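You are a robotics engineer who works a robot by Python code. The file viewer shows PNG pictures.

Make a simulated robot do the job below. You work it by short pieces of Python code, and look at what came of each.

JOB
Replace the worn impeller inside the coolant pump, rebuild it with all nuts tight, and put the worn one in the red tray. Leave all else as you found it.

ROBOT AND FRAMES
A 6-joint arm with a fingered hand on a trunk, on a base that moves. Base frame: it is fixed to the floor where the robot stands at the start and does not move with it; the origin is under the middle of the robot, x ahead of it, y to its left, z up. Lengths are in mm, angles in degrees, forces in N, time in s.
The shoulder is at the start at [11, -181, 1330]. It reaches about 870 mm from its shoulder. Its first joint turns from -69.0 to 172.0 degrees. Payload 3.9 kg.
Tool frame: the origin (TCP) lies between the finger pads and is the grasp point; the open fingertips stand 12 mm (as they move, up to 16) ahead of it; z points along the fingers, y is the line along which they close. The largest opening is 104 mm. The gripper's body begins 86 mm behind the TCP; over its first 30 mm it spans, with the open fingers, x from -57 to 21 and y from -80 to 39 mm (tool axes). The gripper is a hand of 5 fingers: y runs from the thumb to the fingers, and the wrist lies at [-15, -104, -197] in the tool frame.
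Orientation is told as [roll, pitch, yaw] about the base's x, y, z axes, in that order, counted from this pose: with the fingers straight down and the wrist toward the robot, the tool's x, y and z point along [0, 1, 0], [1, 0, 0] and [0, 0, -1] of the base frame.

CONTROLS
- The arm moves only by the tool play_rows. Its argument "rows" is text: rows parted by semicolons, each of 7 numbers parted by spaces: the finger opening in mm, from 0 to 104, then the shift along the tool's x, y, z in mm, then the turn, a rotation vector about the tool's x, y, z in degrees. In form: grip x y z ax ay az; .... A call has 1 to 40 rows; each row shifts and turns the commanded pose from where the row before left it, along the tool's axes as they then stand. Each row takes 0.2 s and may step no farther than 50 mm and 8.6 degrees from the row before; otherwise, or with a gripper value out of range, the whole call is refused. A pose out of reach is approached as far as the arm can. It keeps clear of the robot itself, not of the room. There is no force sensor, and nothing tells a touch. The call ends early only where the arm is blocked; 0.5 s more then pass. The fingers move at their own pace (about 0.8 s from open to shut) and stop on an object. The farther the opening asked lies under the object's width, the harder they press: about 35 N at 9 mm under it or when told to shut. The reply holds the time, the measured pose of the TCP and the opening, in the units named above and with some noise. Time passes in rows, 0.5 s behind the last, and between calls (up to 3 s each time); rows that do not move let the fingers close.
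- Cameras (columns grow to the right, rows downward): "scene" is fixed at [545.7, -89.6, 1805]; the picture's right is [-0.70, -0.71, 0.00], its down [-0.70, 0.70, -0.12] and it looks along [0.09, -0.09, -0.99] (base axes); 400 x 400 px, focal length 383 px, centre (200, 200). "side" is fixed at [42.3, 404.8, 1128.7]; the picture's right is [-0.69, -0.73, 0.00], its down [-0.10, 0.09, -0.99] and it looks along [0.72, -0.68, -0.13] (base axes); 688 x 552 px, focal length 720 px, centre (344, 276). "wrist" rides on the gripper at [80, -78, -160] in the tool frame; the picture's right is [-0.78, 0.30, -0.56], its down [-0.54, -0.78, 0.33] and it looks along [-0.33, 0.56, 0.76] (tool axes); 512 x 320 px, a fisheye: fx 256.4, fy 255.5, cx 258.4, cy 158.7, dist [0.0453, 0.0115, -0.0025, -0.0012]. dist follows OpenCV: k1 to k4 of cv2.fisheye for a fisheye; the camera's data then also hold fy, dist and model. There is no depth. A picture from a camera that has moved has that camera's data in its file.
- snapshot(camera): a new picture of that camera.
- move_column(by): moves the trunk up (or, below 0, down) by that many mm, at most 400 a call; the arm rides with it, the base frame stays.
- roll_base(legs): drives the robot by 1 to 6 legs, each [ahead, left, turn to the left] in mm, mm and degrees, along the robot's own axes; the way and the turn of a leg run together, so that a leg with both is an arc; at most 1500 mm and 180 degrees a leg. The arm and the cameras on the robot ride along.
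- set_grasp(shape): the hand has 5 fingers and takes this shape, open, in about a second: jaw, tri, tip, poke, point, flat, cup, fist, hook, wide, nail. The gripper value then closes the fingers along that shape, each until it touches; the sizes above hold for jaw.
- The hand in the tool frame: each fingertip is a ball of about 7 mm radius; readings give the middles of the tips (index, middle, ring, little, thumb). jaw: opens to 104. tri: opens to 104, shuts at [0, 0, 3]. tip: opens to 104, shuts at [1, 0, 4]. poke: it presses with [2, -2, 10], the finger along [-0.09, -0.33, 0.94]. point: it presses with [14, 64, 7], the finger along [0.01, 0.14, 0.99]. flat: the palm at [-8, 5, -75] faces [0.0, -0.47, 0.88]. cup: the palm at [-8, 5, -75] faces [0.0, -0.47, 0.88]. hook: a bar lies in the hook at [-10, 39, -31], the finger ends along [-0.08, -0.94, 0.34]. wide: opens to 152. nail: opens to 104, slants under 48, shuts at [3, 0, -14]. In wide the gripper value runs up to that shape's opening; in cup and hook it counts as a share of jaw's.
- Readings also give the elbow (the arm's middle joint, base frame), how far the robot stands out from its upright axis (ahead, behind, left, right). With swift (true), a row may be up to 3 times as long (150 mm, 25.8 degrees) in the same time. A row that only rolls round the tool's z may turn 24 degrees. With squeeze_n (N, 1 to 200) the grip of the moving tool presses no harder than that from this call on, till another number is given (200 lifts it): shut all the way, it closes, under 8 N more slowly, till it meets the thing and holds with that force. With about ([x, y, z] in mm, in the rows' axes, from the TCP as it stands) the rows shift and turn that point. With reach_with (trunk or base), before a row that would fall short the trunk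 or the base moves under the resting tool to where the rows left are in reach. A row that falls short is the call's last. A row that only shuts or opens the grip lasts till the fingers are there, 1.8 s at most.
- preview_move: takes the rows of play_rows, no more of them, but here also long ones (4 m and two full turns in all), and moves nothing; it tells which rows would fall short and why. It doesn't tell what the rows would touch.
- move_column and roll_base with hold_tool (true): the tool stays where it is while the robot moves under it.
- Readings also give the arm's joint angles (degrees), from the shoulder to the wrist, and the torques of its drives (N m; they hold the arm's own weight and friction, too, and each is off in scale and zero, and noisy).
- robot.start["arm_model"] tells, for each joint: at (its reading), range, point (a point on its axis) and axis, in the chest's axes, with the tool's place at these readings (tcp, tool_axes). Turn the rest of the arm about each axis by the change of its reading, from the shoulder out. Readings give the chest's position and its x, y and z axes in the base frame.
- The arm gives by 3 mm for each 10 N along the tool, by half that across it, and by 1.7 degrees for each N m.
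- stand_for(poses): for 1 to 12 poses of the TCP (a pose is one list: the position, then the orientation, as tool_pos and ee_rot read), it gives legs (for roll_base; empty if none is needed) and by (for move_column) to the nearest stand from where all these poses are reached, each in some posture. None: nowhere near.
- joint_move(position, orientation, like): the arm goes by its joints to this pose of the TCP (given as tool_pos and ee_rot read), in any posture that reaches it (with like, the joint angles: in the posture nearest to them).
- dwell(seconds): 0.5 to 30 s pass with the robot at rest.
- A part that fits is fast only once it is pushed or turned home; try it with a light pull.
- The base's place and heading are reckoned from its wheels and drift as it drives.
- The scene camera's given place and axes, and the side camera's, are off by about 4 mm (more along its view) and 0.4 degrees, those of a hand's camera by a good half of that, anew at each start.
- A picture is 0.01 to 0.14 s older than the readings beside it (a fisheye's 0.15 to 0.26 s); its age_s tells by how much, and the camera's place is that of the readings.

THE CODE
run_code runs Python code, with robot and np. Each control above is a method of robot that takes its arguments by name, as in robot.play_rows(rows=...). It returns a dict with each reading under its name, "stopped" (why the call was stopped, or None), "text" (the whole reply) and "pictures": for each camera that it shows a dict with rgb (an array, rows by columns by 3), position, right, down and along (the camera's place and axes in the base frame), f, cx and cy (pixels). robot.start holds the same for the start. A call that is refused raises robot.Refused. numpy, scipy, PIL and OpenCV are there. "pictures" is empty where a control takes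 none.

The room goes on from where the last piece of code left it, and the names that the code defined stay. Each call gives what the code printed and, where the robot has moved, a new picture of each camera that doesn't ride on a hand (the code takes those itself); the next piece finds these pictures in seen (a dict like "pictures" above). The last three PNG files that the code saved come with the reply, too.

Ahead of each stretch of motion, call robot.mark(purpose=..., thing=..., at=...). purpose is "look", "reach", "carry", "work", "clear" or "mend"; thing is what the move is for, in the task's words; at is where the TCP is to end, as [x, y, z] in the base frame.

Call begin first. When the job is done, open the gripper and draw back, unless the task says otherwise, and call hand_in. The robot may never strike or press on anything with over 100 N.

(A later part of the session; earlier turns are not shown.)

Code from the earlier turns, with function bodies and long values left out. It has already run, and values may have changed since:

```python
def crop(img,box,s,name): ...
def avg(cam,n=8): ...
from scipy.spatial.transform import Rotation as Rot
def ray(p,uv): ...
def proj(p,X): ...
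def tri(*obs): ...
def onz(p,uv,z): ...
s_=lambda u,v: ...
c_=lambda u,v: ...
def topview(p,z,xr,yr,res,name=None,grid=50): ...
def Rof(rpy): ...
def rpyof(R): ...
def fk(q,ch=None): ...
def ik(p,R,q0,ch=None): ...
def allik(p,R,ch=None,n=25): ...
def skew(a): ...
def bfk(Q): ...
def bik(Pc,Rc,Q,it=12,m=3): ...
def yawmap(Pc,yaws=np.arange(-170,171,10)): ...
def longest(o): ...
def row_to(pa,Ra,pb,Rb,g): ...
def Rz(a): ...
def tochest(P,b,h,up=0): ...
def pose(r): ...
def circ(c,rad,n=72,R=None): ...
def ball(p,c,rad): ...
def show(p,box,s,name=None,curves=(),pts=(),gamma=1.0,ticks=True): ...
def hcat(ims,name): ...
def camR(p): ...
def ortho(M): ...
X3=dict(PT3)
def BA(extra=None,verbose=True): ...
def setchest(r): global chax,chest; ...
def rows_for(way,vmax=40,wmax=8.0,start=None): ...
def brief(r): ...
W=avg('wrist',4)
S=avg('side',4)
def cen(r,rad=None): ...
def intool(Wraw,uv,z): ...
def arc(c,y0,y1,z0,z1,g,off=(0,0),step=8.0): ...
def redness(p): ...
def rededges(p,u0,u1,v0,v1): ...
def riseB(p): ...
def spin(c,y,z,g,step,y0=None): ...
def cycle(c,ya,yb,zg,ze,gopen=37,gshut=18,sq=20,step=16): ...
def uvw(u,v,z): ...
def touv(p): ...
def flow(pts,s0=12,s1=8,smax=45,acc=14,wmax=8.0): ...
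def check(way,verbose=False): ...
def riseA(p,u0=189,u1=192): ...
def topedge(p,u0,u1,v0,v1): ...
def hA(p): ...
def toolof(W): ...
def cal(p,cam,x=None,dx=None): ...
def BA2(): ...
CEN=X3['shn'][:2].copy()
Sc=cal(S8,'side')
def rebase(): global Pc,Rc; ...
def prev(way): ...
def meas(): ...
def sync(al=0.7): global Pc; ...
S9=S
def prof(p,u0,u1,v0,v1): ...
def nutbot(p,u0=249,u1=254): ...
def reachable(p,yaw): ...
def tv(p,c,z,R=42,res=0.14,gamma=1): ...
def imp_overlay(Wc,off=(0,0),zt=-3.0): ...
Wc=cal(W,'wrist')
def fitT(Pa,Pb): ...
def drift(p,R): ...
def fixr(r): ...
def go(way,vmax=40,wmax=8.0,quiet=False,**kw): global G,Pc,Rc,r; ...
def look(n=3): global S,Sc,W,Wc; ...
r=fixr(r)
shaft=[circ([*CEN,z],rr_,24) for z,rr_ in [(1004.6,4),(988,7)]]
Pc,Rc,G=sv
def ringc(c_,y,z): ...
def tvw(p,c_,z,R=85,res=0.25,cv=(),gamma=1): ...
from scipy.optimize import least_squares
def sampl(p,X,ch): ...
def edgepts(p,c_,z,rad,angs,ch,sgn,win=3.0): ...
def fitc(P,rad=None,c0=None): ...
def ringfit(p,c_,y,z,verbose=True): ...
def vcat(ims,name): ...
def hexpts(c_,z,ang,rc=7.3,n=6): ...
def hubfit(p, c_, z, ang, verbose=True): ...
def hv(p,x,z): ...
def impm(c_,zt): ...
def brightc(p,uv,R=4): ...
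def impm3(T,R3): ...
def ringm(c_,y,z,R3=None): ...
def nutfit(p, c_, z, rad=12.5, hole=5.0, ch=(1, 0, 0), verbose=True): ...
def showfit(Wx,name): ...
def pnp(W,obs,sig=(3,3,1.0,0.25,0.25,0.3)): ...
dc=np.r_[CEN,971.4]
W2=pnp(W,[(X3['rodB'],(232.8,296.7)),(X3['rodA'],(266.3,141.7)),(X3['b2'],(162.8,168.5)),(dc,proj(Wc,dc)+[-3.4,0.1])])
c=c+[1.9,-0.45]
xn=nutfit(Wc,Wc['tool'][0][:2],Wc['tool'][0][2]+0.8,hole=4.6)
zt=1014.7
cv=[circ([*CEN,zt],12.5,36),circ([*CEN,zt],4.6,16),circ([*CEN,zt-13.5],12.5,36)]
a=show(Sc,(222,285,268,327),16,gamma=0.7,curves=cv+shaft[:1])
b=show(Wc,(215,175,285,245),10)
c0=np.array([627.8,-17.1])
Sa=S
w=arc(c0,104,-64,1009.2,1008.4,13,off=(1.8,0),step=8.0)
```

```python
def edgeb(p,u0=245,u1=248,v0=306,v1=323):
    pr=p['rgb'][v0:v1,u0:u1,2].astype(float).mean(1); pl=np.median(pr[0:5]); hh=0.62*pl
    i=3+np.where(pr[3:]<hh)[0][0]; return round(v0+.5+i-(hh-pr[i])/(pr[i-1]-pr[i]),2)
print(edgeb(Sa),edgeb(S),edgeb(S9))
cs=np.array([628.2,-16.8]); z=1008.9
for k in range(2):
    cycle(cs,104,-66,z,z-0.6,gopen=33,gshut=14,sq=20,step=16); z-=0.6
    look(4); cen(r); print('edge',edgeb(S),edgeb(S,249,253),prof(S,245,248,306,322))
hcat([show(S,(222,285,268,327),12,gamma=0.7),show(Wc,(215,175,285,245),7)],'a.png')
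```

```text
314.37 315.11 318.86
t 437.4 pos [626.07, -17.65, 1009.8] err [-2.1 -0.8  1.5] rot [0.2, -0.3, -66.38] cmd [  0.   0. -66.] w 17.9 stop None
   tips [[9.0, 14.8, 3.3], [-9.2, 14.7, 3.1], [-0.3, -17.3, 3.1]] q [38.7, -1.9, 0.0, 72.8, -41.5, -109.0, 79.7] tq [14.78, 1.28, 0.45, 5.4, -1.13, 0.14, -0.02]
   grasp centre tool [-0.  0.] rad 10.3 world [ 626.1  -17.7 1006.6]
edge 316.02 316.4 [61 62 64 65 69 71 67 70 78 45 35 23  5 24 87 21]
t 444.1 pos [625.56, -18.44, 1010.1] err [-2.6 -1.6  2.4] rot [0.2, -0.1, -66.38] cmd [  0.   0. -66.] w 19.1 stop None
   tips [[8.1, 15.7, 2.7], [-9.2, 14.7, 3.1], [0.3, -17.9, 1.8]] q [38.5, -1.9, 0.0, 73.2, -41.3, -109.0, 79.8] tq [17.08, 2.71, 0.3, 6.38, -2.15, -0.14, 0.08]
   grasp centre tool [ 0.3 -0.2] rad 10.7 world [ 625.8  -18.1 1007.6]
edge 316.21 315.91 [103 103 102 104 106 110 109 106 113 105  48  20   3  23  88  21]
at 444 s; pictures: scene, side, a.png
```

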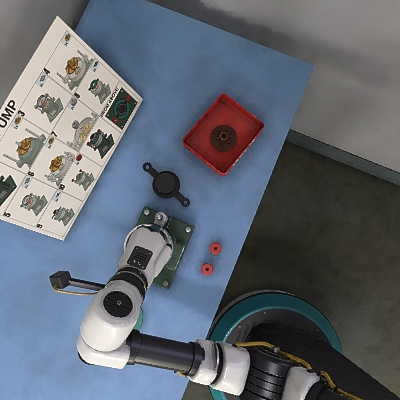

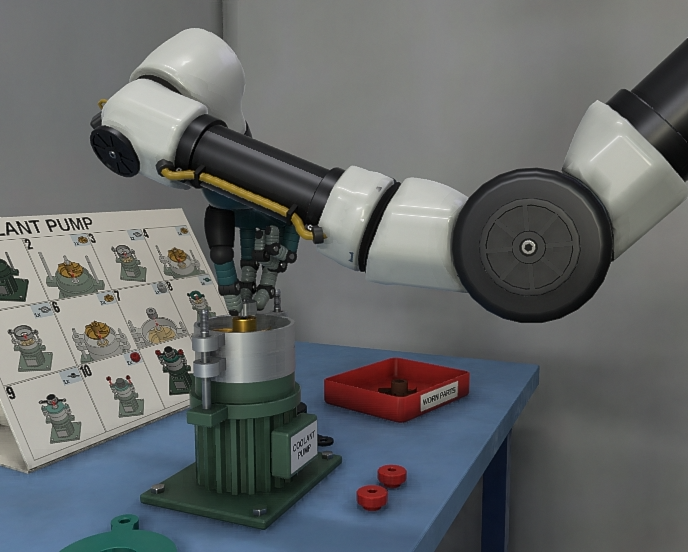

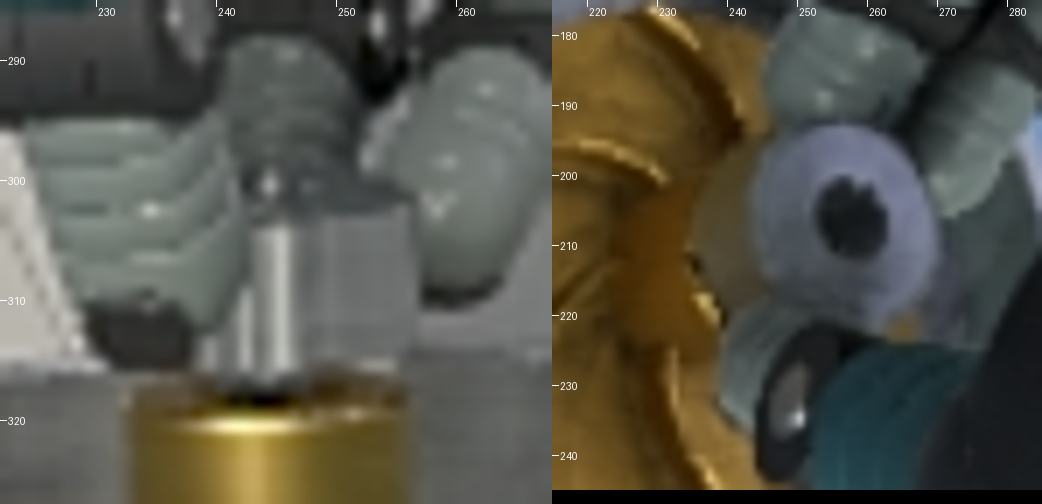

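```python
z=1007.2
for k in range(4):
    cycle(cs,104,-66,z,z-0.6,gopen=33,gshut=14,sq=20,step=16); z-=0.6
    look(4); cen(r); print('edge',edgeb(S),edgeb(S,249,253),prof(S,245,248,306,322))
hcat([show(S,(222,285,268,327),12,gamma=0.7),show(S9,(222,285,268,327),12,gamma=0.7),show(Wc,(215,175,285,245),7)],'a.png')
```

```text
t 450.6 pos [626.87, -16.35, 1009.1] err [-1.3  0.4  2.5] rot [0.4, -0.3, -66.68] cmd [  0.   0. -66.] w 18.6 stop None
   tips [[9.6, 14.5, 2.9], [-10.1, 14.9, 2.9], [-1.3, -17.7, 1.8]] q [38.6, -2.0, 0.0, 72.6, -41.4, -108.8, 80.4] tq [16.76, 2.57, 0.32, 5.9, -1.91, 0.31, 0.05]
   grasp centre tool [-0.5 -0. ] rad 10.7 world [ 626.4  -16.6 1006.6]
edge 316.54 315.97 [ 84  85  86  87  89  92  91  90  98 105  55  13   1  20  88  21]
t 457.2 pos [627.87, -16.35, 1007.7] err [-0.3  0.4  1.7] rot [0.2, -0.2, -66.58] cmd [  0.   0. -66.] w 18.5 stop None
   tips [[9.6, 14.5, 2.9], [-10.1, 14.9, 2.9], [-1.3, -17.7, 1.8]] q [38.7, -1.9, 0.0, 72.5, -41.3, -108.9, 80.2] tq [16.69, 2.03, 0.1, 6.0, -1.79, -0.01, 0.11]
   grasp centre tool [-0.5 -0. ] rad 10.7 world [ 627.4  -16.6 1005.2]
edge 317.26 316.56 [83 85 87 89 90 93 90 92 92 95 94 41  0 18 87 19]
t 463.4 pos [627.77, -16.45, 1006.8] err [-0.4  0.4  1.4] rot [0.4, -0.3, -66.38] cmd [  0.   0. -66.] w 18.5 stop None
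   tips [[8.7, 14.3, 3.3], [-8.9, 16.0, 2.8], [-0.4, -16.5, 3.0]] q [38.5, -1.9, 0.0, 72.7, -41.3, -108.4, 80.3] tq [15.25, 3.5, -0.5, 6.42, -2.64, -0.56, -0.01]
   grasp centre tool [-1.5  0.6] rad 10.1 world [ 626.6  -17.6 1003.8]
edge 317.53 317.0 [112 108 112 113 112 111 107 106 112 113 114  72   1  18  88  21]
t 469.8 pos [626.67, -16.85, 1007.8] err [-1.5 -0.1  3. ] rot [0.3, -0.3, -66.68] cmd [  0.   0. -66.] w 19.1 stop None
   tips [[8.8, 14.9, 3.4], [-9.9, 14.6, 3.3], [1.4, -16.3, 2.0]] q [38.3, -2.0, 0.0, 72.8, -41.4, -108.6, 80.5] tq [17.14, 2.06, 0.53, 6.77, -1.85, 0.19, 0.15]
   grasp centre tool [-0.3  0.6] rad 10.0 world [ 626.6  -17.5 1004.9]
edge 318.13 317.64 [71 66 63 63 65 65 62 65 69 67 72 72 22 17 86 20]
at 470 s; pictures: scene, side, a.png
```

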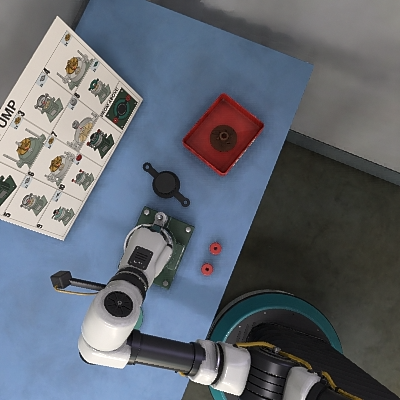

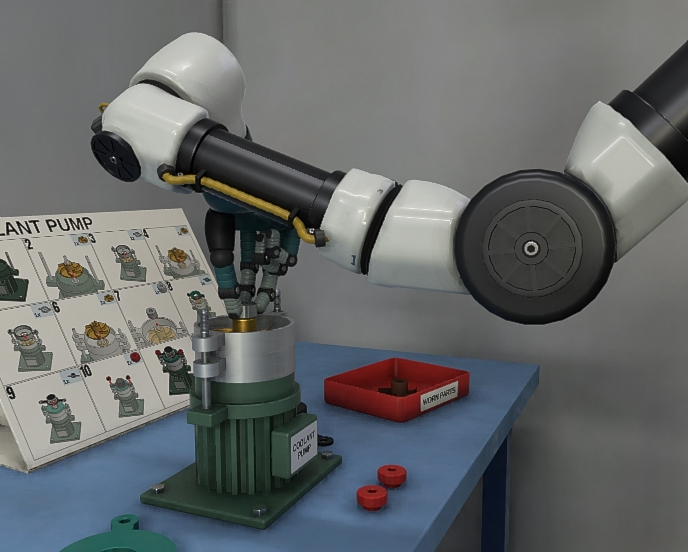

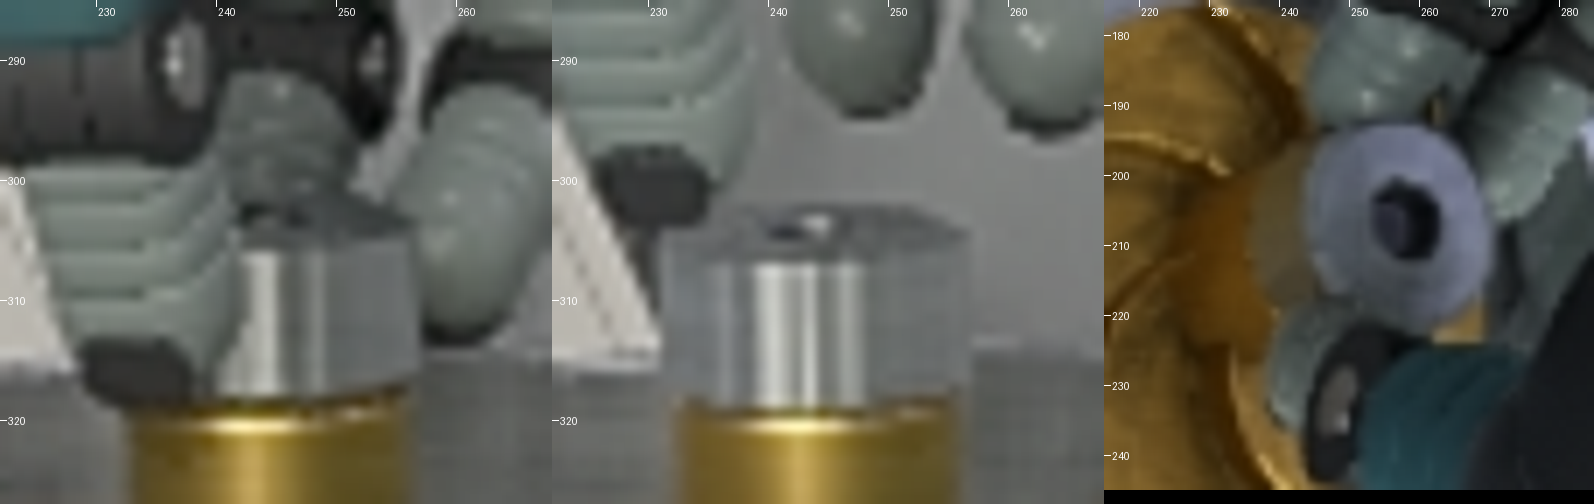

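```python
z=1004.8
cycle(cs,104,-66,z,z-0.6,gopen=33,gshut=14,sq=20,step=16); z-=0.6
look(6); cen(r); print('edge',edgeb(S),edgeb(S,249,253),edgeb(S9),edgeb(S9,249,253),prof(S,245,248,306,322),prof(S9,245,248,306,322))
hcat([show(S,(222,285,268,327),12,gamma=0.7),show(S9,(222,285,268,327),12,gamma=0.7),show(Wc,(215,175,285,245),7)],'a.png')
```

```text
t 476.2 pos [627.67, -16.95, 1005.8] err [-0.5 -0.1  1.6] rot [0.2, -0.1, -66.58] cmd [  0.   0. -66.] w 18.6 stop None
   tips [[8.8, 14.9, 3.4], [-9.4, 16.2, 2.3], [-0.8, -17.3, 3.0]] q [38.5, -1.9, 0.0, 72.4, -41.1, -108.5, 80.4] tq [16.7, 2.3, 0.22, 6.13, -1.87, 0.32, 0.1]
   grasp centre tool [-1.4  0.4] rad 10.7 world [ 626.6  -17.9 1002.9]
edge 318.67 317.96 318.86 318.1 [ 76 109 104 102 109 109 103 103 103 104 109 106  73  21  86  20] [ 67 117 108 107 108 108 105 106 107 107 106 101  90  26  83  21]
at 476 s; pictures: scene, side, a.png
```

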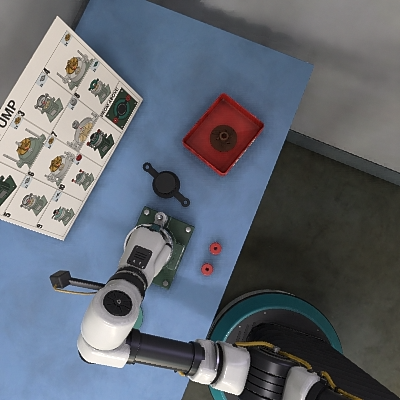

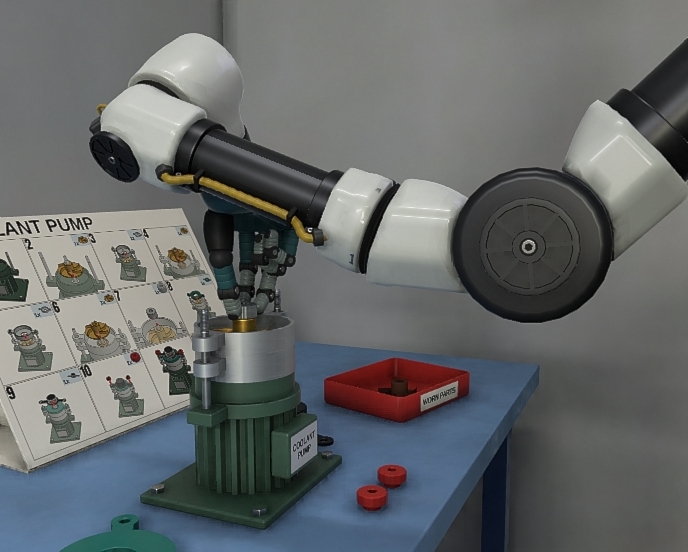

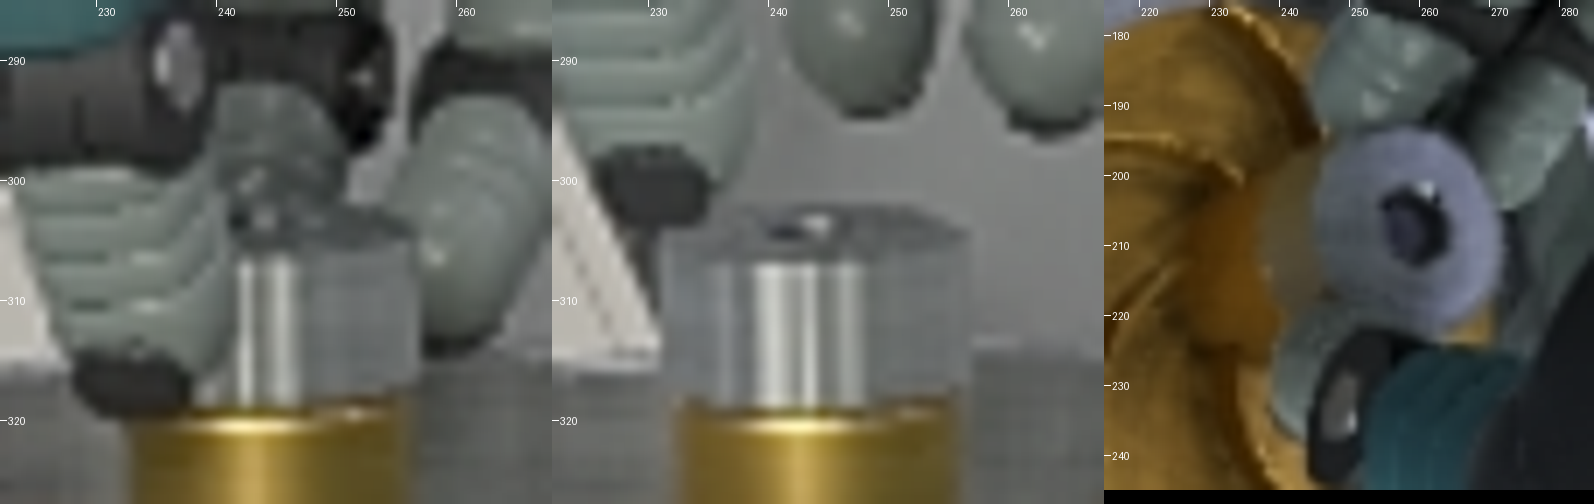

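```python
z=1004.3
cycle(cs,90,34,z,z-0.2,gopen=33,gshut=12,sq=24,step=12); z-=0.2
rec=[]
def knurl(S,u0=236,u1=253,v0=308,v1=316): return S['rgb'][v0:v1,u0:u1].astype(float).mean((0,2)).round(0).astype(int)
look(6); cen(r); print('edge',edgeb(S),edgeb(S,249,253),knurl(S)); rec.append((S,Wc))
for y in (18,2):
    go([([*cs,z],y,12,2),([*cs,z],y,12,1)],squeeze_n=24)
    look(6); cen(r); print('edge',edgeb(S),edgeb(S,249,253),knurl(S)); rec.append((S,Wc))
print(knurl(S9))
vc=[]
hcat([show(s_,(222,290,268,325),10,gamma=0.7) for s_,_ in rec],'a.png'); hcat([show(w_,(225,180,290,240),7) for _,w_ in rec],'b.png')
```

```text
t 480.9 pos [625.97, -17.45, 1007.0] err [-2.2 -0.6  2.9] rot [0.0, -0.1, 33.52] cmd [ 0.  0. 34.] w 17.7 stop None
   tips [[10.1, 14.6, 3.4], [-10.0, 14.2, 2.5], [-0.8, -17.3, 3.0]] q [22.5, 20.9, 0.0, 103.3, 24.1, -87.5, -0.7] tq [14.02, 6.83, 0.96, 5.84, -0.97, 0.99, -0.06]
   grasp centre tool [0.3 0.1] rad 10.5 world [ 625.9  -17.1 1004. ]
edge 318.53 318.6 [ 92 117  85  88 166 135 180 133 143  70  63  90  79  48  42  45  39]
t 482.0 pos [625.97, -17.25, 1007.1] err [-2.2 -0.4  3. ] rot [-0.1, 0.1, 17.22] cmd [ 0.  0. 18.] w 17.6 stop None
   tips [[8.4, 15.0, 4.6], [-8.7, 15.3, 3.1], [-0.8, -17.3, 3.0]] q [22.9, 14.6, 0.0, 103.1, 8.2, -89.2, 10.9] tq [13.82, 4.71, -0.09, 5.95, -1.36, 0.75, -0.03]
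   grasp centre tool [-0.4  0.1] rad 10.4 world [ 626.1  -17.6 1003.5]
edge 318.94 314.13 [ 84 132 115  85 120 161 127 175 172 101  53  63  85  50  36  60  74]
t 483.1 pos [626.07, -16.95, 1007.2] err [-2.1 -0.1  3.1] rot [-0.2, 0.0, 1.72] cmd [0. 0. 2.] w 17.4 stop None
   tips [[8.4, 15.0, 4.6], [-8.7, 15.3, 3.1], [0.1, -18.1, 3.7]] q [24.1, 8.9, 0.0, 100.9, -6.4, -90.8, 22.0] tq [13.27, 4.27, -0.05, 6.47, -1.23, 0.6, 0.04]
   grasp centre tool [-0.4 -0.4] rad 10.7 world [ 625.7  -17.4 1003.4]
edge 318.94 315.49 [ 78  89 146 139 101 126 148  92 128 185  89  49  70  83  86  90  93]
[103  80  80 140 180 139 112 158  86  94 129 104  73  73  77  76  74]
at 483 s; pictures: scene, side, a.png, b.png
```

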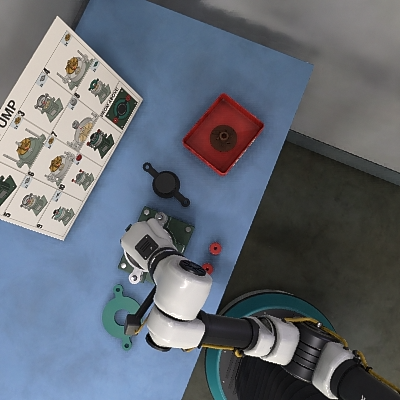

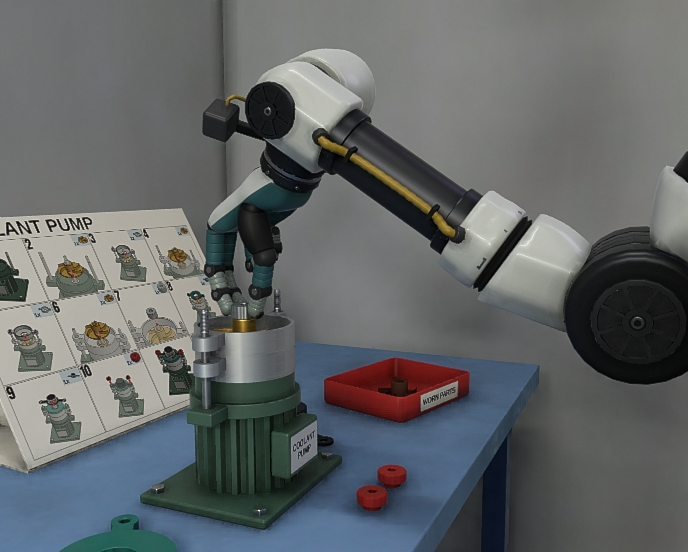

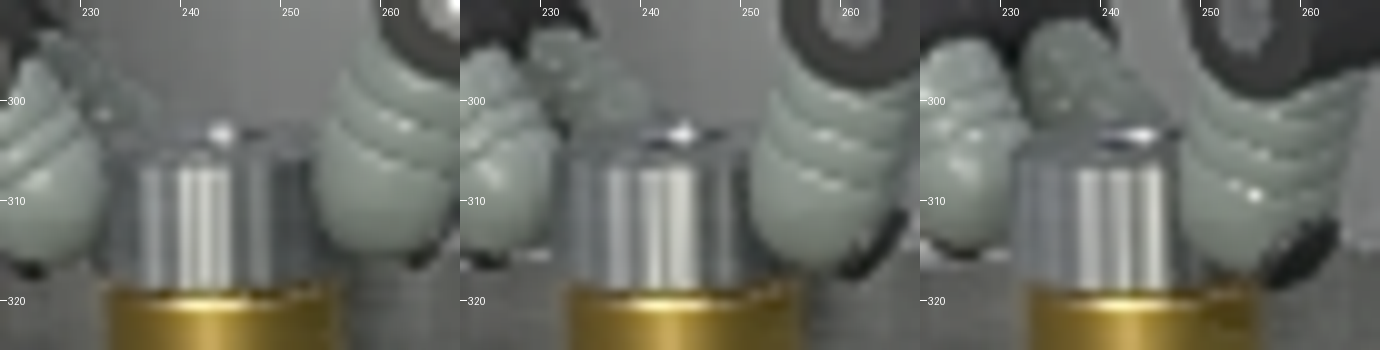

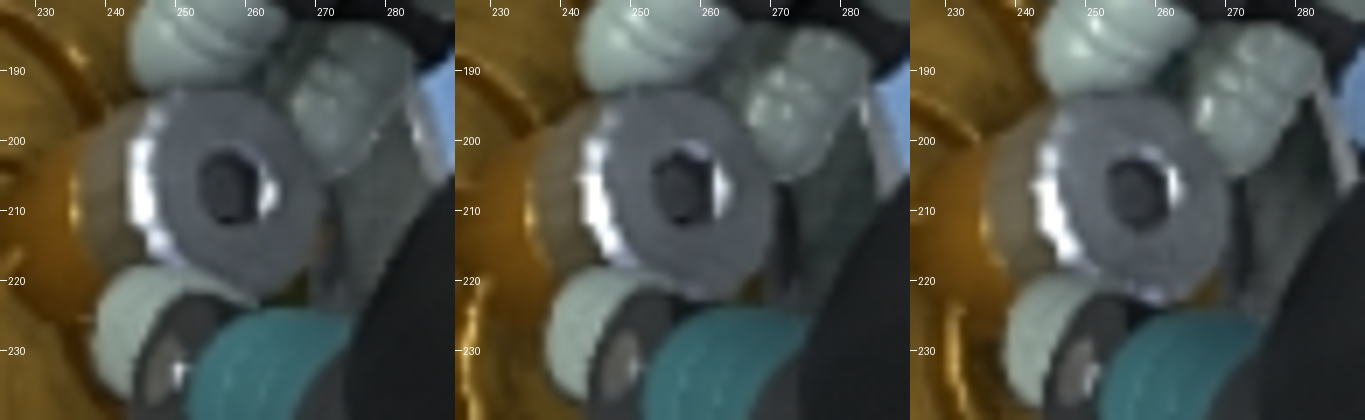

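```python
rec=[]
for y in (-20,-42,-64):
    go([([*cs,z],y,12,2),([*cs,z],y,12,1)],squeeze_n=24)
    look(6); cen(r); print('edge',edgeb(S),knurl(S,230,258)); rec.append((S,Wc))
hcat([show(s_,(222,290,268,325),10,gamma=0.7) for s_,_ in rec],'a.png'); hcat([show(w_,(225,180,290,240),7) for _,w_ in rec],'b.png')
```

```text
t 484.2 pos [625.87, -17.05, 1007.1] err [-2.3 -0.2  3. ] rot [-0.1, -0.2, -20.48] cmd [  0.   0. -20.] w 17.6 stop None
   tips [[8.4, 15.0, 4.6], [-8.7, 15.3, 3.1], [0.6, -17.2, 3.0]] q [27.1, 2.7, 0.0, 94.5, -24.0, -93.8, 39.1] tq [14.57, 2.47, 0.32, 5.81, -1.66, 0.58, -0.09]
   grasp centre tool [-0.4  0.1] rad 10.3 world [ 625.8  -17.5 1003.5]
edge 316.27 [ 70  86  83  82  91  81  77  98 138  97  84 115  91  86  88  90  92  89  78  70  66  62  60  56  52  49  51  69]
t 485.3 pos [627.27, -16.85, 1006.3] err [-0.9 -0.1  2.2] rot [0.0, 0.1, -42.38] cmd [  0.   0. -42.] w 18.6 stop None
   tips [[8.9, 14.8, 3.3], [-8.7, 15.3, 3.1], [0.6, -17.2, 3.0]] q [31.8, -0.7, 0.0, 85.1, -35.5, -99.7, 58.1] tq [14.79, 2.54, 0.82, 5.95, -1.67, 0.17, 0.0]
   grasp centre tool [-0.3  0.1] rad 10.3 world [ 627.1  -17.2 1003.2]
edge 314.12 [110  90  87  81  85  85  84  86  82  77  75  71  70  66  66  64  64  66  61  57  55  58  59  65  75  74  83  40]
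t 486.4 pos [627.37, -16.75, 1006.6] err [-0.8  0.1  2.5] rot [0.2, -0.1, -64.38] cmd [  0.   0. -64.] w 16.0 stop None
   tips [[9.8, 13.7, 4.1], [-9.4, 16.2, 3.1], [-1.1, -16.7, 3.1]] q [37.8, -1.9, 0.0, 73.6, -41.0, -107.8, 78.3] tq [16.45, 1.71, 0.7, 5.4, -1.77, -0.25, -0.01]
   grasp centre tool [-1.7  0.7] rad 10.4 world [ 626.2  -18.1 1003.2]
edge 319.05 [ 84  77  72  73  73  70  70  69  74  73  79  71  63  67 103 121  60  49  59  76  67  69  72  74  75  77  73  39]
at 486 s; pictures: scene, side, a.png, b.png
```

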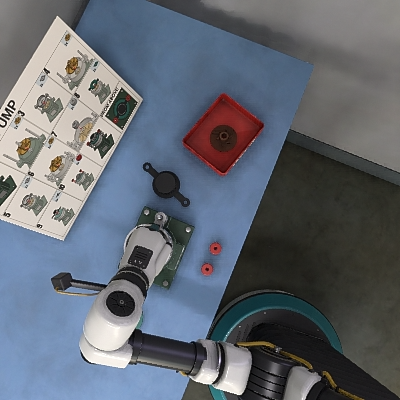

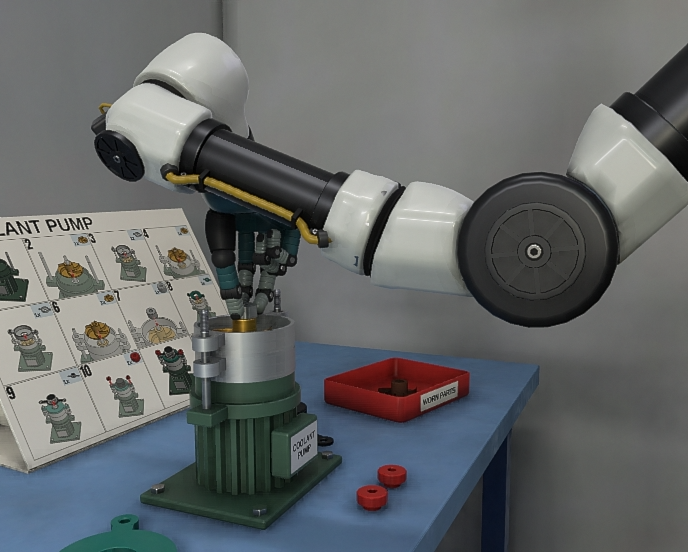

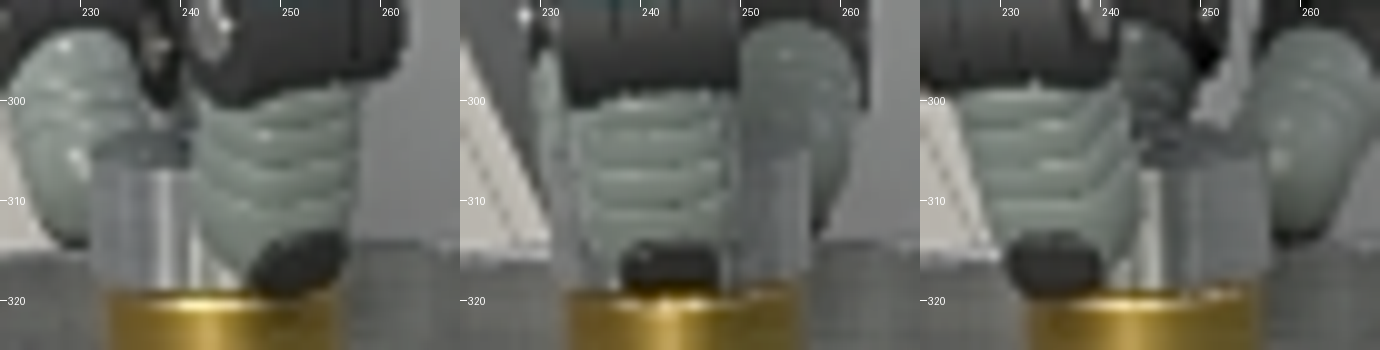

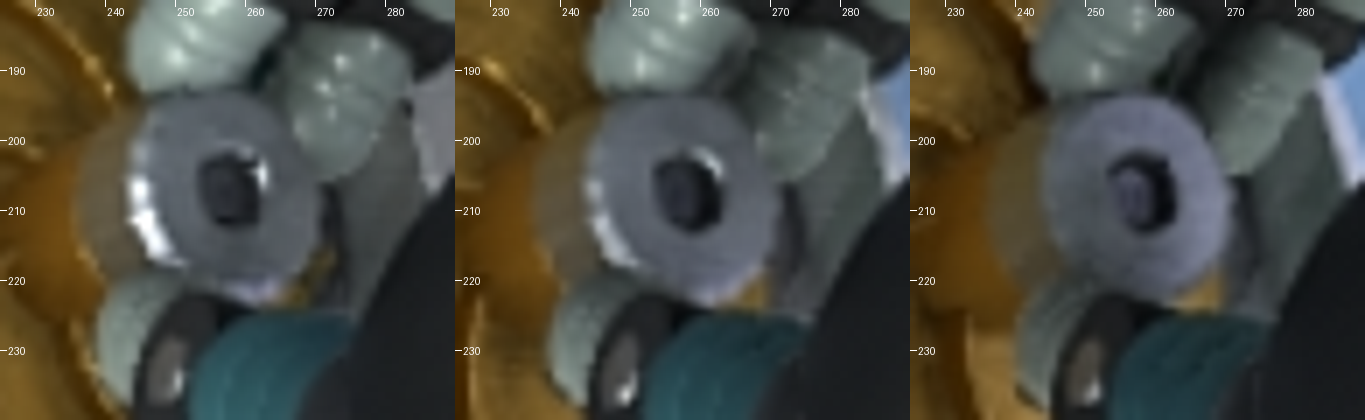

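```python
rec=[]
y=rpyof(Rc)[2]; z=1004.0
go([(Pc.copy(),y,33,1),([*cs,z],y+6,33,1),spin(cs,60,z,33,23.5,y+6),([*cs,z],60,33,1)])
look(6); print('edge',edgeb(S),edgeb(S,249,253),knurl(S)); rec.append((S,Wc))
go([([*cs,z],60,11,1),([*cs,z],44,11,2),([*cs,z],44,11,1)],squeeze_n=28)
look(6); cen(r); print('edge',edgeb(S),edgeb(S,249,253),knurl(S)); rec.append((S,Wc))
go([([*cs,z],24,11,2),([*cs,z],24,11,1)],squeeze_n=28)
look(6); cen(r); print('edge',edgeb(S),edgeb(S,249,253),knurl(S)); rec.append((S,Wc))
hcat([show(s_,(222,290,268,325),10,gamma=0.7) for s_,_ in rec],'a.png'); hcat([show(w_,(225,180,290,240),7) for _,w_ in rec],'b.png')
```

```text
t 489.5 pos [627.57, -17.15, 1006.6] err [-0.6 -0.3  2.6] rot [-0.1, 0.0, 59.62] cmd [ 0.  0. 60.] w 33.0 stop None
   tips [[9.2, 24.0, 4.1], [-9.3, 22.8, 4.8], [0.0, -24.2, 2.6]] q [26.1, 27.4, 0.0, 97.6, 45.9, -89.0, -23.8] tq [13.77, 7.04, 0.49, 5.68, -0.32, 0.67, 0.04]
edge 318.93 318.26 [ 59  87 158 127  91 140 140 111 148 182 100  73  83  97  79  69  71]
t 491.4 pos [626.66, -18.55, 1006.3] err [-1.5 -1.8  2.3] rot [0.3, -0.1, 43.62] cmd [ 0.  0. 44.] w 17.9 stop None
   tips [[8.7, 15.8, 3.4], [-10.3, 15.1, 4.1], [-4.8, -15.5, 2.4]] q [23.3, 24.2, 0.0, 101.9, 33.6, -87.3, -9.0] tq [13.91, 5.87, 0.6, 6.75, -0.57, 1.11, 0.16]
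   grasp centre tool [-0.3  1.1] rad 10.2 world [ 627.6  -18.  1003. ]
edge 318.93 318.47 [ 48  95 142 101  88 178 109 133 184 141  77  67  82  88  68  65  69]
t 492.2 pos [626.26, -18.15, 1006.3] err [-1.9 -1.3  2.3] rot [0.2, -0.4, 24.02] cmd [ 0.  0. 24.] w 17.4 stop None
   tips [[9.4, 14.3, 2.9], [-7.6, 16.0, 3.1], [-2.6, -15.7, 2.9]] q [22.1, 17.6, 0.0, 103.9, 15.2, -88.1, 6.6] tq [14.39, 5.23, 0.25, 5.93, -1.04, 1.14, 0.12]
   grasp centre tool [-0.5  0.9] rad 9.7 world [ 627.3  -18.3 1003.3]
edge 318.87 319.0 [111  86  80 137 175 156 113 182  88  78 114 107  63  53  58  58  42]
at 492 s; pictures: scene, side, a.png, b.png
```

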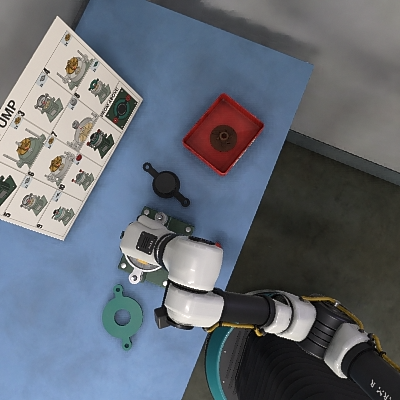

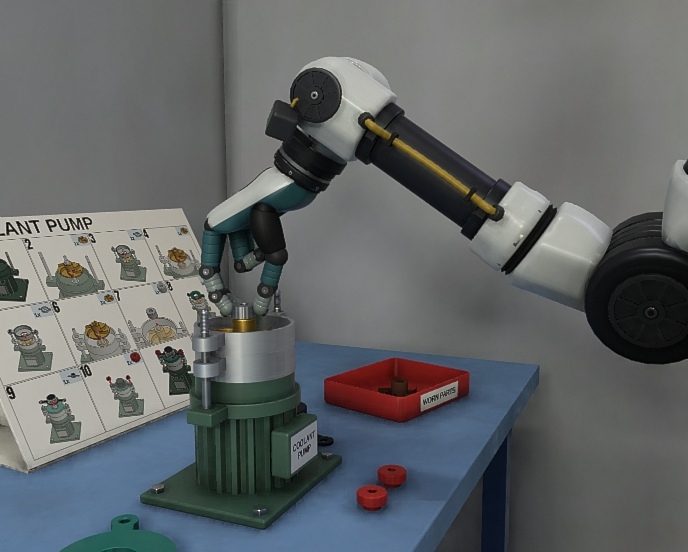

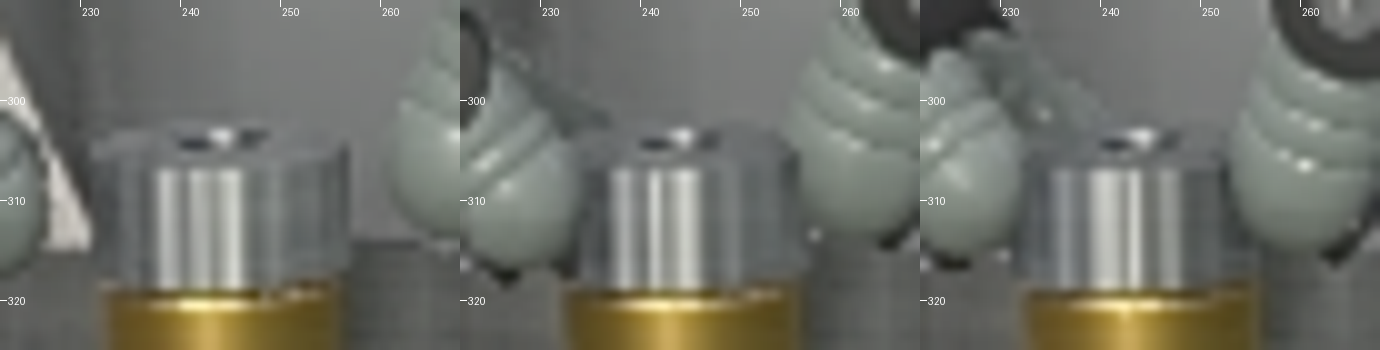

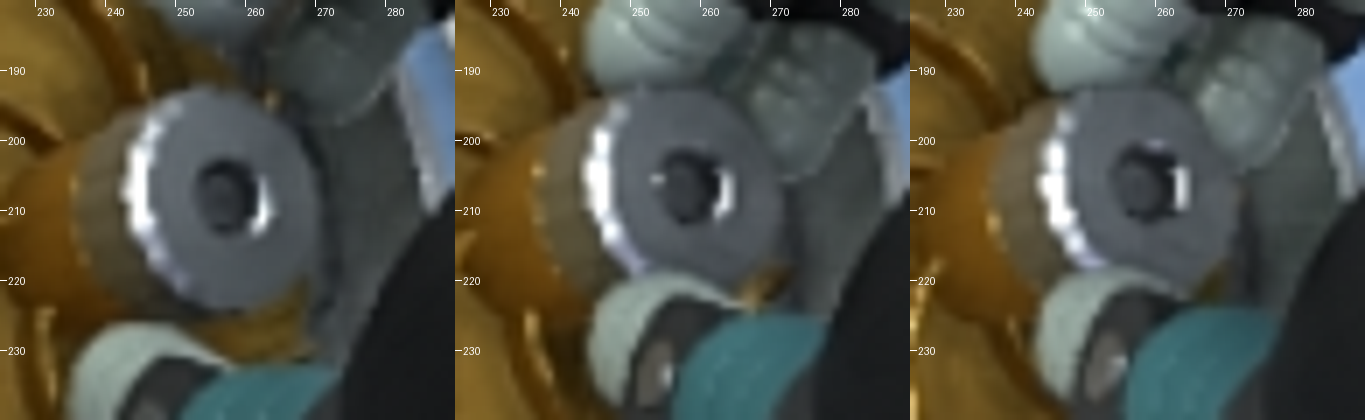

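```python
for y in (8,-8):
    go([([*cs,z],y,11,2),([*cs,z],y,11,1)],squeeze_n=28)
    look(6); cen(r); print('edge',edgeb(S),knurl(S)); rec.append((S,Wc))
print(knurl(S9))
hcat([show(s_,(222,290,268,325),9,gamma=0.7) for s_ in [x[0] for x in rec[2:]]+[S9]],'a.png'); hcat([show(w_,(225,180,290,240),7) for _,w_ in rec[2:]],'b.png')
```

```text
t 493.0 pos [625.77, -16.84, 1005.6] err [-2.4 -0.   1.6] rot [0.3, -0.1, 7.92] cmd [0. 0. 8.] w 17.8 stop None
   tips [[9.4, 14.3, 2.9], [-7.6, 16.0, 3.1], [-2.0, -16.9, 2.4]] q [23.2, 11.3, 0.0, 102.3, -0.3, -90.0, 17.8] tq [15.02, 5.44, 0.49, 5.89, -1.54, 1.1, 0.16]
   grasp centre tool [-0.6  0.3] rad 10.2 world [ 626.1  -17.4 1002.8]
edge 319.01 [ 93 144 114  90 138 148 141 171 185  96  57  70  98  55  53  69  75]
t 494.1 pos [625.17, -17.34, 1006.0] err [-3.  -0.5  2. ] rot [0.0, -0.1, -8.08] cmd [ 0.  0. -8.] w 17.8 stop None
   tips [[9.4, 14.3, 2.9], [-7.6, 16.0, 3.1], [-2.0, -16.9, 2.4]] q [25.2, 5.7, 0.0, 98.4, -14.7, -91.8, 29.4] tq [14.77, 4.07, 0.15, 6.7, -1.98, 1.23, 0.27]
   grasp centre tool [-0.6  0.3] rad 10.2 world [ 625.4  -18.  1003.2]
edge 319.05 [ 84  76 117 179 129  97 184  92  89 110  97  80  84  88  88  87  91]
[103  80  80 140 180 139 112 158  86  94 129 104  73  73  77  76  74]
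at 494 s; pictures: scene, side, a.png, b.png
```

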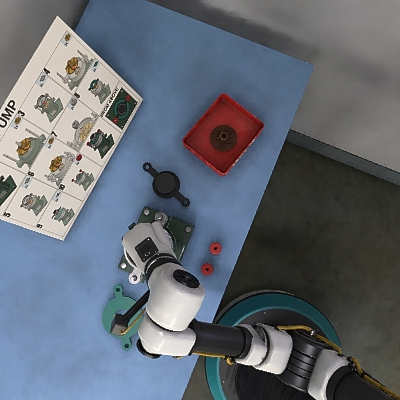

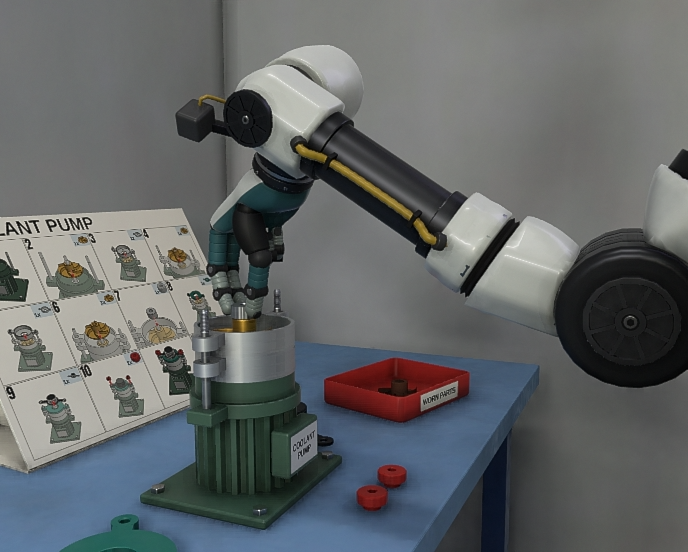

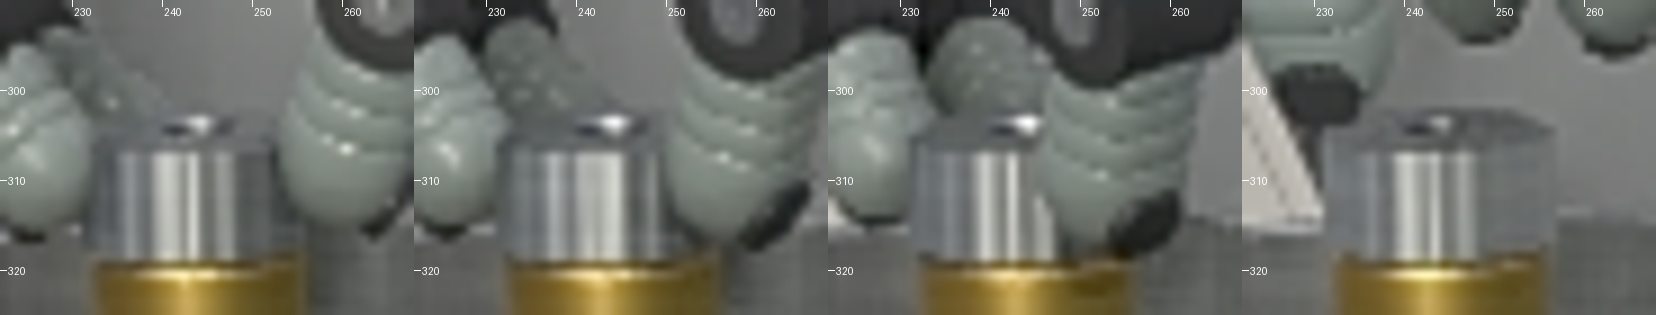

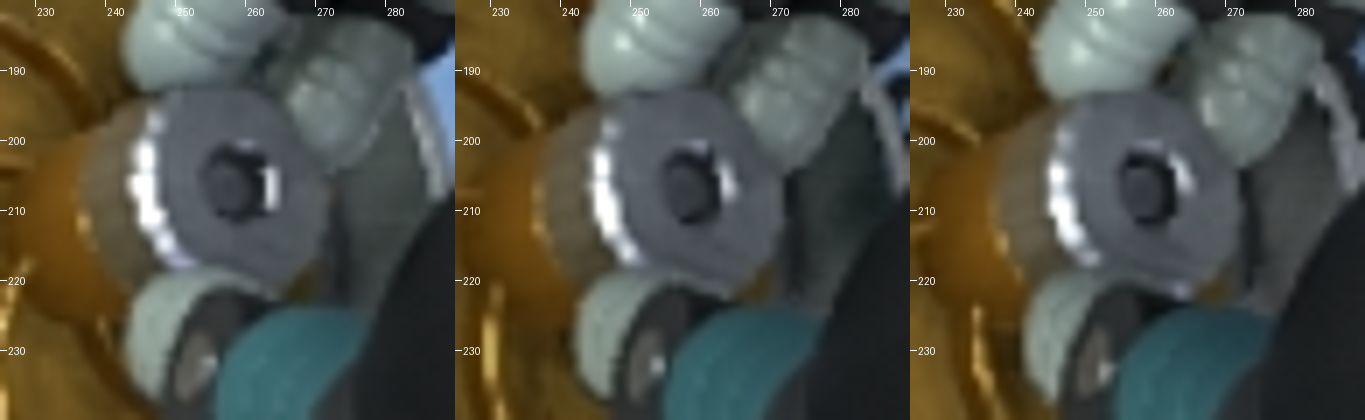

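```python
rec=[]
for y in (-36,-64):
    go([([*cs,z],y,11,3),([*cs,z],y,11,1)],squeeze_n=28)
    look(6); cen(r); print('edge',edgeb(S),knurl(S,230,258)); rec.append((S,Wc))
hcat([show(s_,(222,290,268,325),10,gamma=0.7) for s_,_ in rec],'a.png'); hcat([show(w_,(225,180,290,240),7) for _,w_ in rec],'b.png')
```

```text
t 495.4 pos [632.57, -17.38, 1006.3] err [ 4.4 -0.6  2.3] rot [0.5, -0.5, -36.38] cmd [  0.   0. -36.] w 8.7 stop None
   tips [[7.4, 8.7, 2.8], [-9.5, 12.6, 4.3], [13.4, 3.9, -2.4]] q [30.5, 0.0, 0.0, 88.2, -33.3, -97.3, 52.8] tq [11.01, 0.15, 0.25, 5.98, -1.93, -3.18, -0.66]
   grasp centre tool [ -7.1 -15.6] rad 21.3 world [ 615.8  -13.9 1004.5]
edge 318.97 [ 92  89  86  81  89  89  76  96 160 126  94 144 136 111 147 174  93  65  74  88  70  66  72  73  74  74  79  78]
t 496.7 pos [632.86, -19.48, 1012.1] err [ 4.7 -2.7  8.1] rot [0.9, -0.5, -64.78] cmd [  0.   0. -64.] w 10.2 stop None
   tips [[8.2, 10.7, 3.9], [-9.1, 14.9, 4.4], [12.1, -2.1, 0.3]] q [38.4, -1.7, 0.0, 73.8, -41.2, -107.6, 78.6] tq [9.54, -1.49, 0.47, 3.45, -0.2, -2.48, -0.59]
   grasp centre tool [-3.5  0.1] rad 8.8 world [ 629.8  -21.1 1009.2]
edge 318.97 [103  87  84  82  86  87  76  92 155 128  94 139 141 108 142 176  95  67  74  85  69  65  69  70  69  70  72  59]
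at 497 s; pictures: scene, side, a.png, b.png
```

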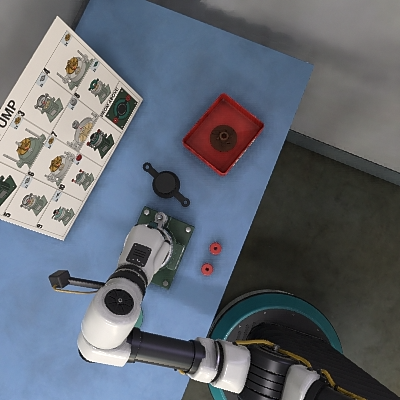

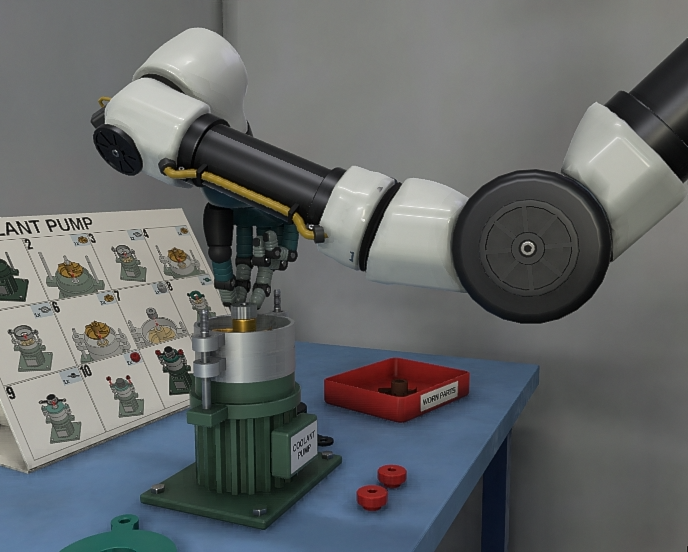

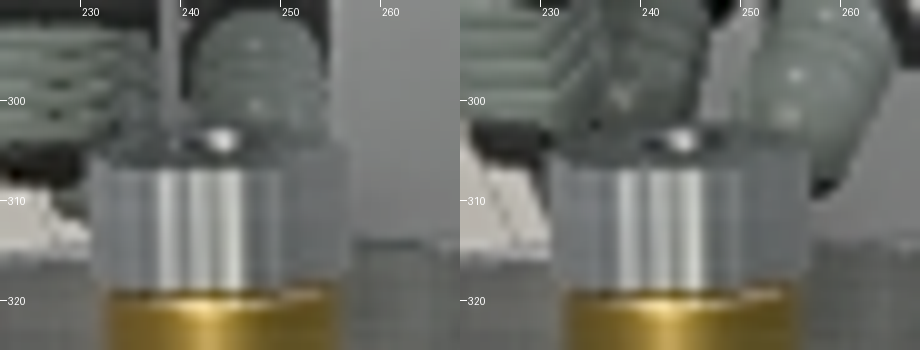

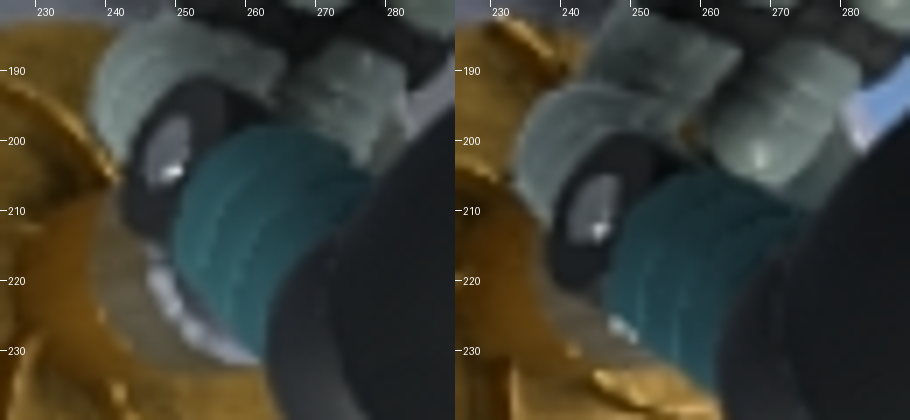

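```python
robot.mark(purpose='mend',thing='regrip the shaft nut',at=[628,-16.8,1005])
y=rpyof(Rc)[2]
go([([*cs,1012],y,33,1),([*cs,1013],y,34,1),spin(cs,40,1012,34,23.5,y),([*cs,1004],56,34,2),([*cs,1004],56,34,1)])
rec=[]
look(6); print(Wc['tool'][0]); print('edge',edgeb(S),edgeb(S,249,253),knurl(S)); rec.append((S,Wc))
xn=nutfit(Wc,CEN,Wc['tool'][0][2]+1.0,hole=4.6)
hcat([show(S,(212,285,278,325),10,gamma=0.7),show(Wc,(225,175,295,245),6)],'a.png')
```

```text
t 499.4 pos [627.16, -19.25, 1007.4] err [-1.  -2.4  3.4] rot [0.0, 0.0, 55.52] cmd [ 0.  0. 56.] w 35.7 stop None
   tips [[8.1, 23.0, 4.2], [-9.3, 24.3, 4.8], [0.4, -24.5, 3.5]] q [25.5, 26.8, 0.0, 98.7, 43.0, -88.6, -20.0] tq [12.93, 7.11, 0.54, 6.09, -0.28, 0.68, -0.02]
[ 627.28  -18.9  1006.78]
edge 318.9 318.31 [ 62  85 152 130  91 132 142 103 142 185  98  67  75  90  74  64  66]
nut [625.76 -19.04] tool [ 1.18 -0.97 -1.  ] -59
at 499 s; pictures: scene, side, a.png
```

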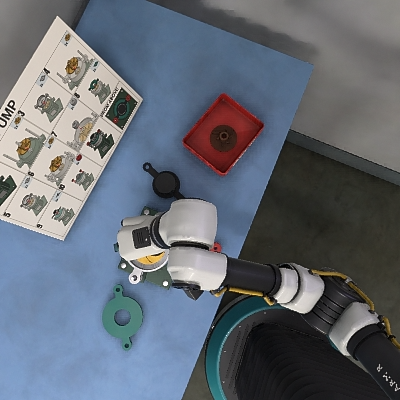

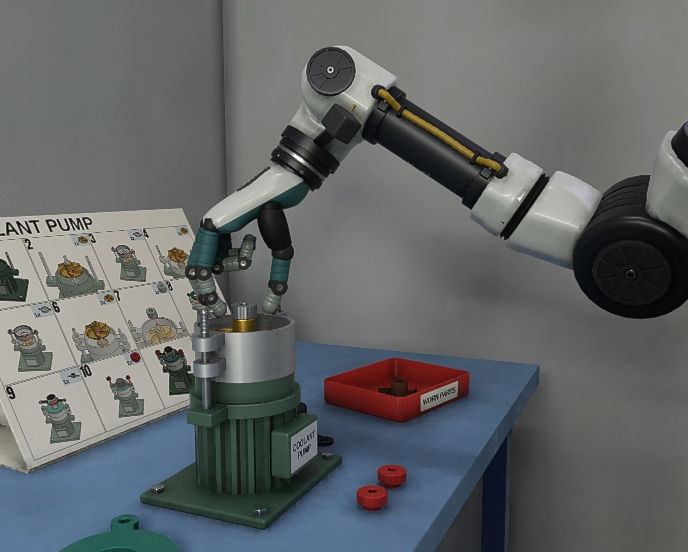

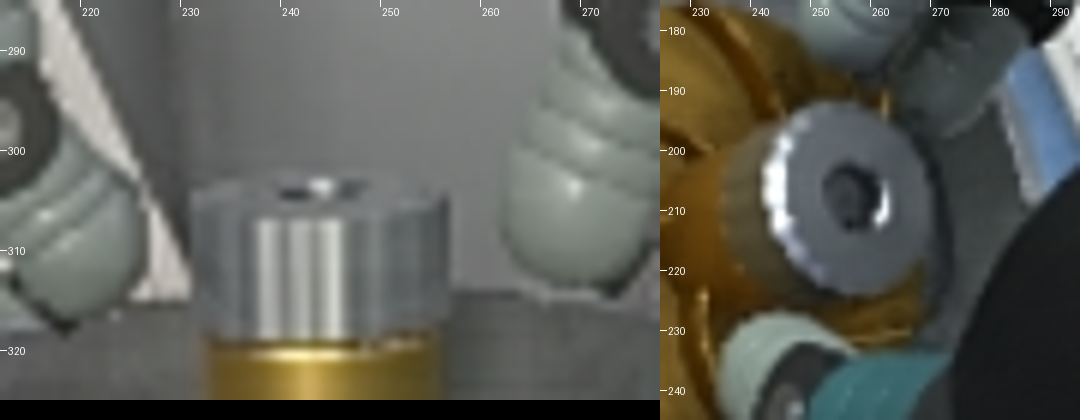

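```python
robot.mark(purpose='work',thing='tighten the shaft nut',at=[628,-16.8,1005])
W56=Wc
z=1003.2
go([([*cs,z],56,31,1),([*cs,z],56,13,1),([*cs,z],40,13,2),([*cs,z],40,13,1)],squeeze_n=23)
look(6); cen(r); print('edge',edgeb(S),edgeb(S,249,253),knurl(S)); rec.append((S,Wc))
go([([*cs,z],28,13,2),([*cs,z],28,13,1)],squeeze_n=23)
look(6); cen(r); print('edge',edgeb(S),edgeb(S,249,253),knurl(S)); rec.append((S,Wc))
hcat([show(s_,(222,290,268,325),10,gamma=0.7) for s_,_ in rec],'a.png')
hcat([tv(W2,CEN,978.2),tv(W56,CEN-[1.5,2.2],978.2)],'b.png')
```

```text
t 501.4 pos [624.76, -18.04, 1005.2] err [-3.4 -1.2  2. ] rot [0.1, -0.1, 39.62] cmd [ 0.  0. 40.] w 20.1 stop None
   tips [[9.1, 15.6, 3.3], [-9.4, 16.8, 2.7], [-4.0, -16.2, 0.9]] q [22.9, 22.8, 0.0, 102.5, 29.8, -87.2, -5.8] tq [13.64, 5.84, 0.33, 5.83, -0.9, 1.25, 0.12]
   grasp centre tool [-1.1  1.2] rad 10.6 world [ 626.4  -18.1 1002.9]
edge 318.97 318.87 [ 60  94 163 133  97 143 142 112 149 183 100  70  81  95  77  65  67]
t 502.2 pos [624.76, -18.34, 1005.3] err [-3.4 -1.5  2.1] rot [0.2, -0.1, 28.22] cmd [ 0.  0. 28.] w 19.5 stop None
   tips [[9.1, 15.6, 3.3], [-9.0, 16.0, 2.9], [-1.3, -15.9, 2.0]] q [22.3, 19.0, 0.0, 103.5, 19.1, -87.8, 3.3] tq [14.27, 5.03, 0.41, 5.99, -0.79, 1.25, 0.23]
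   grasp centre tool [-0.3  1.2] rad 10.2 world [ 626.   -18.  1002.6]
edge 318.98 318.86 [ 64  94 163 128  95 147 138 113 149 174  95  63  74  88  68  53  53]
at 502 s; pictures: scene, side, a.png, b.png
```

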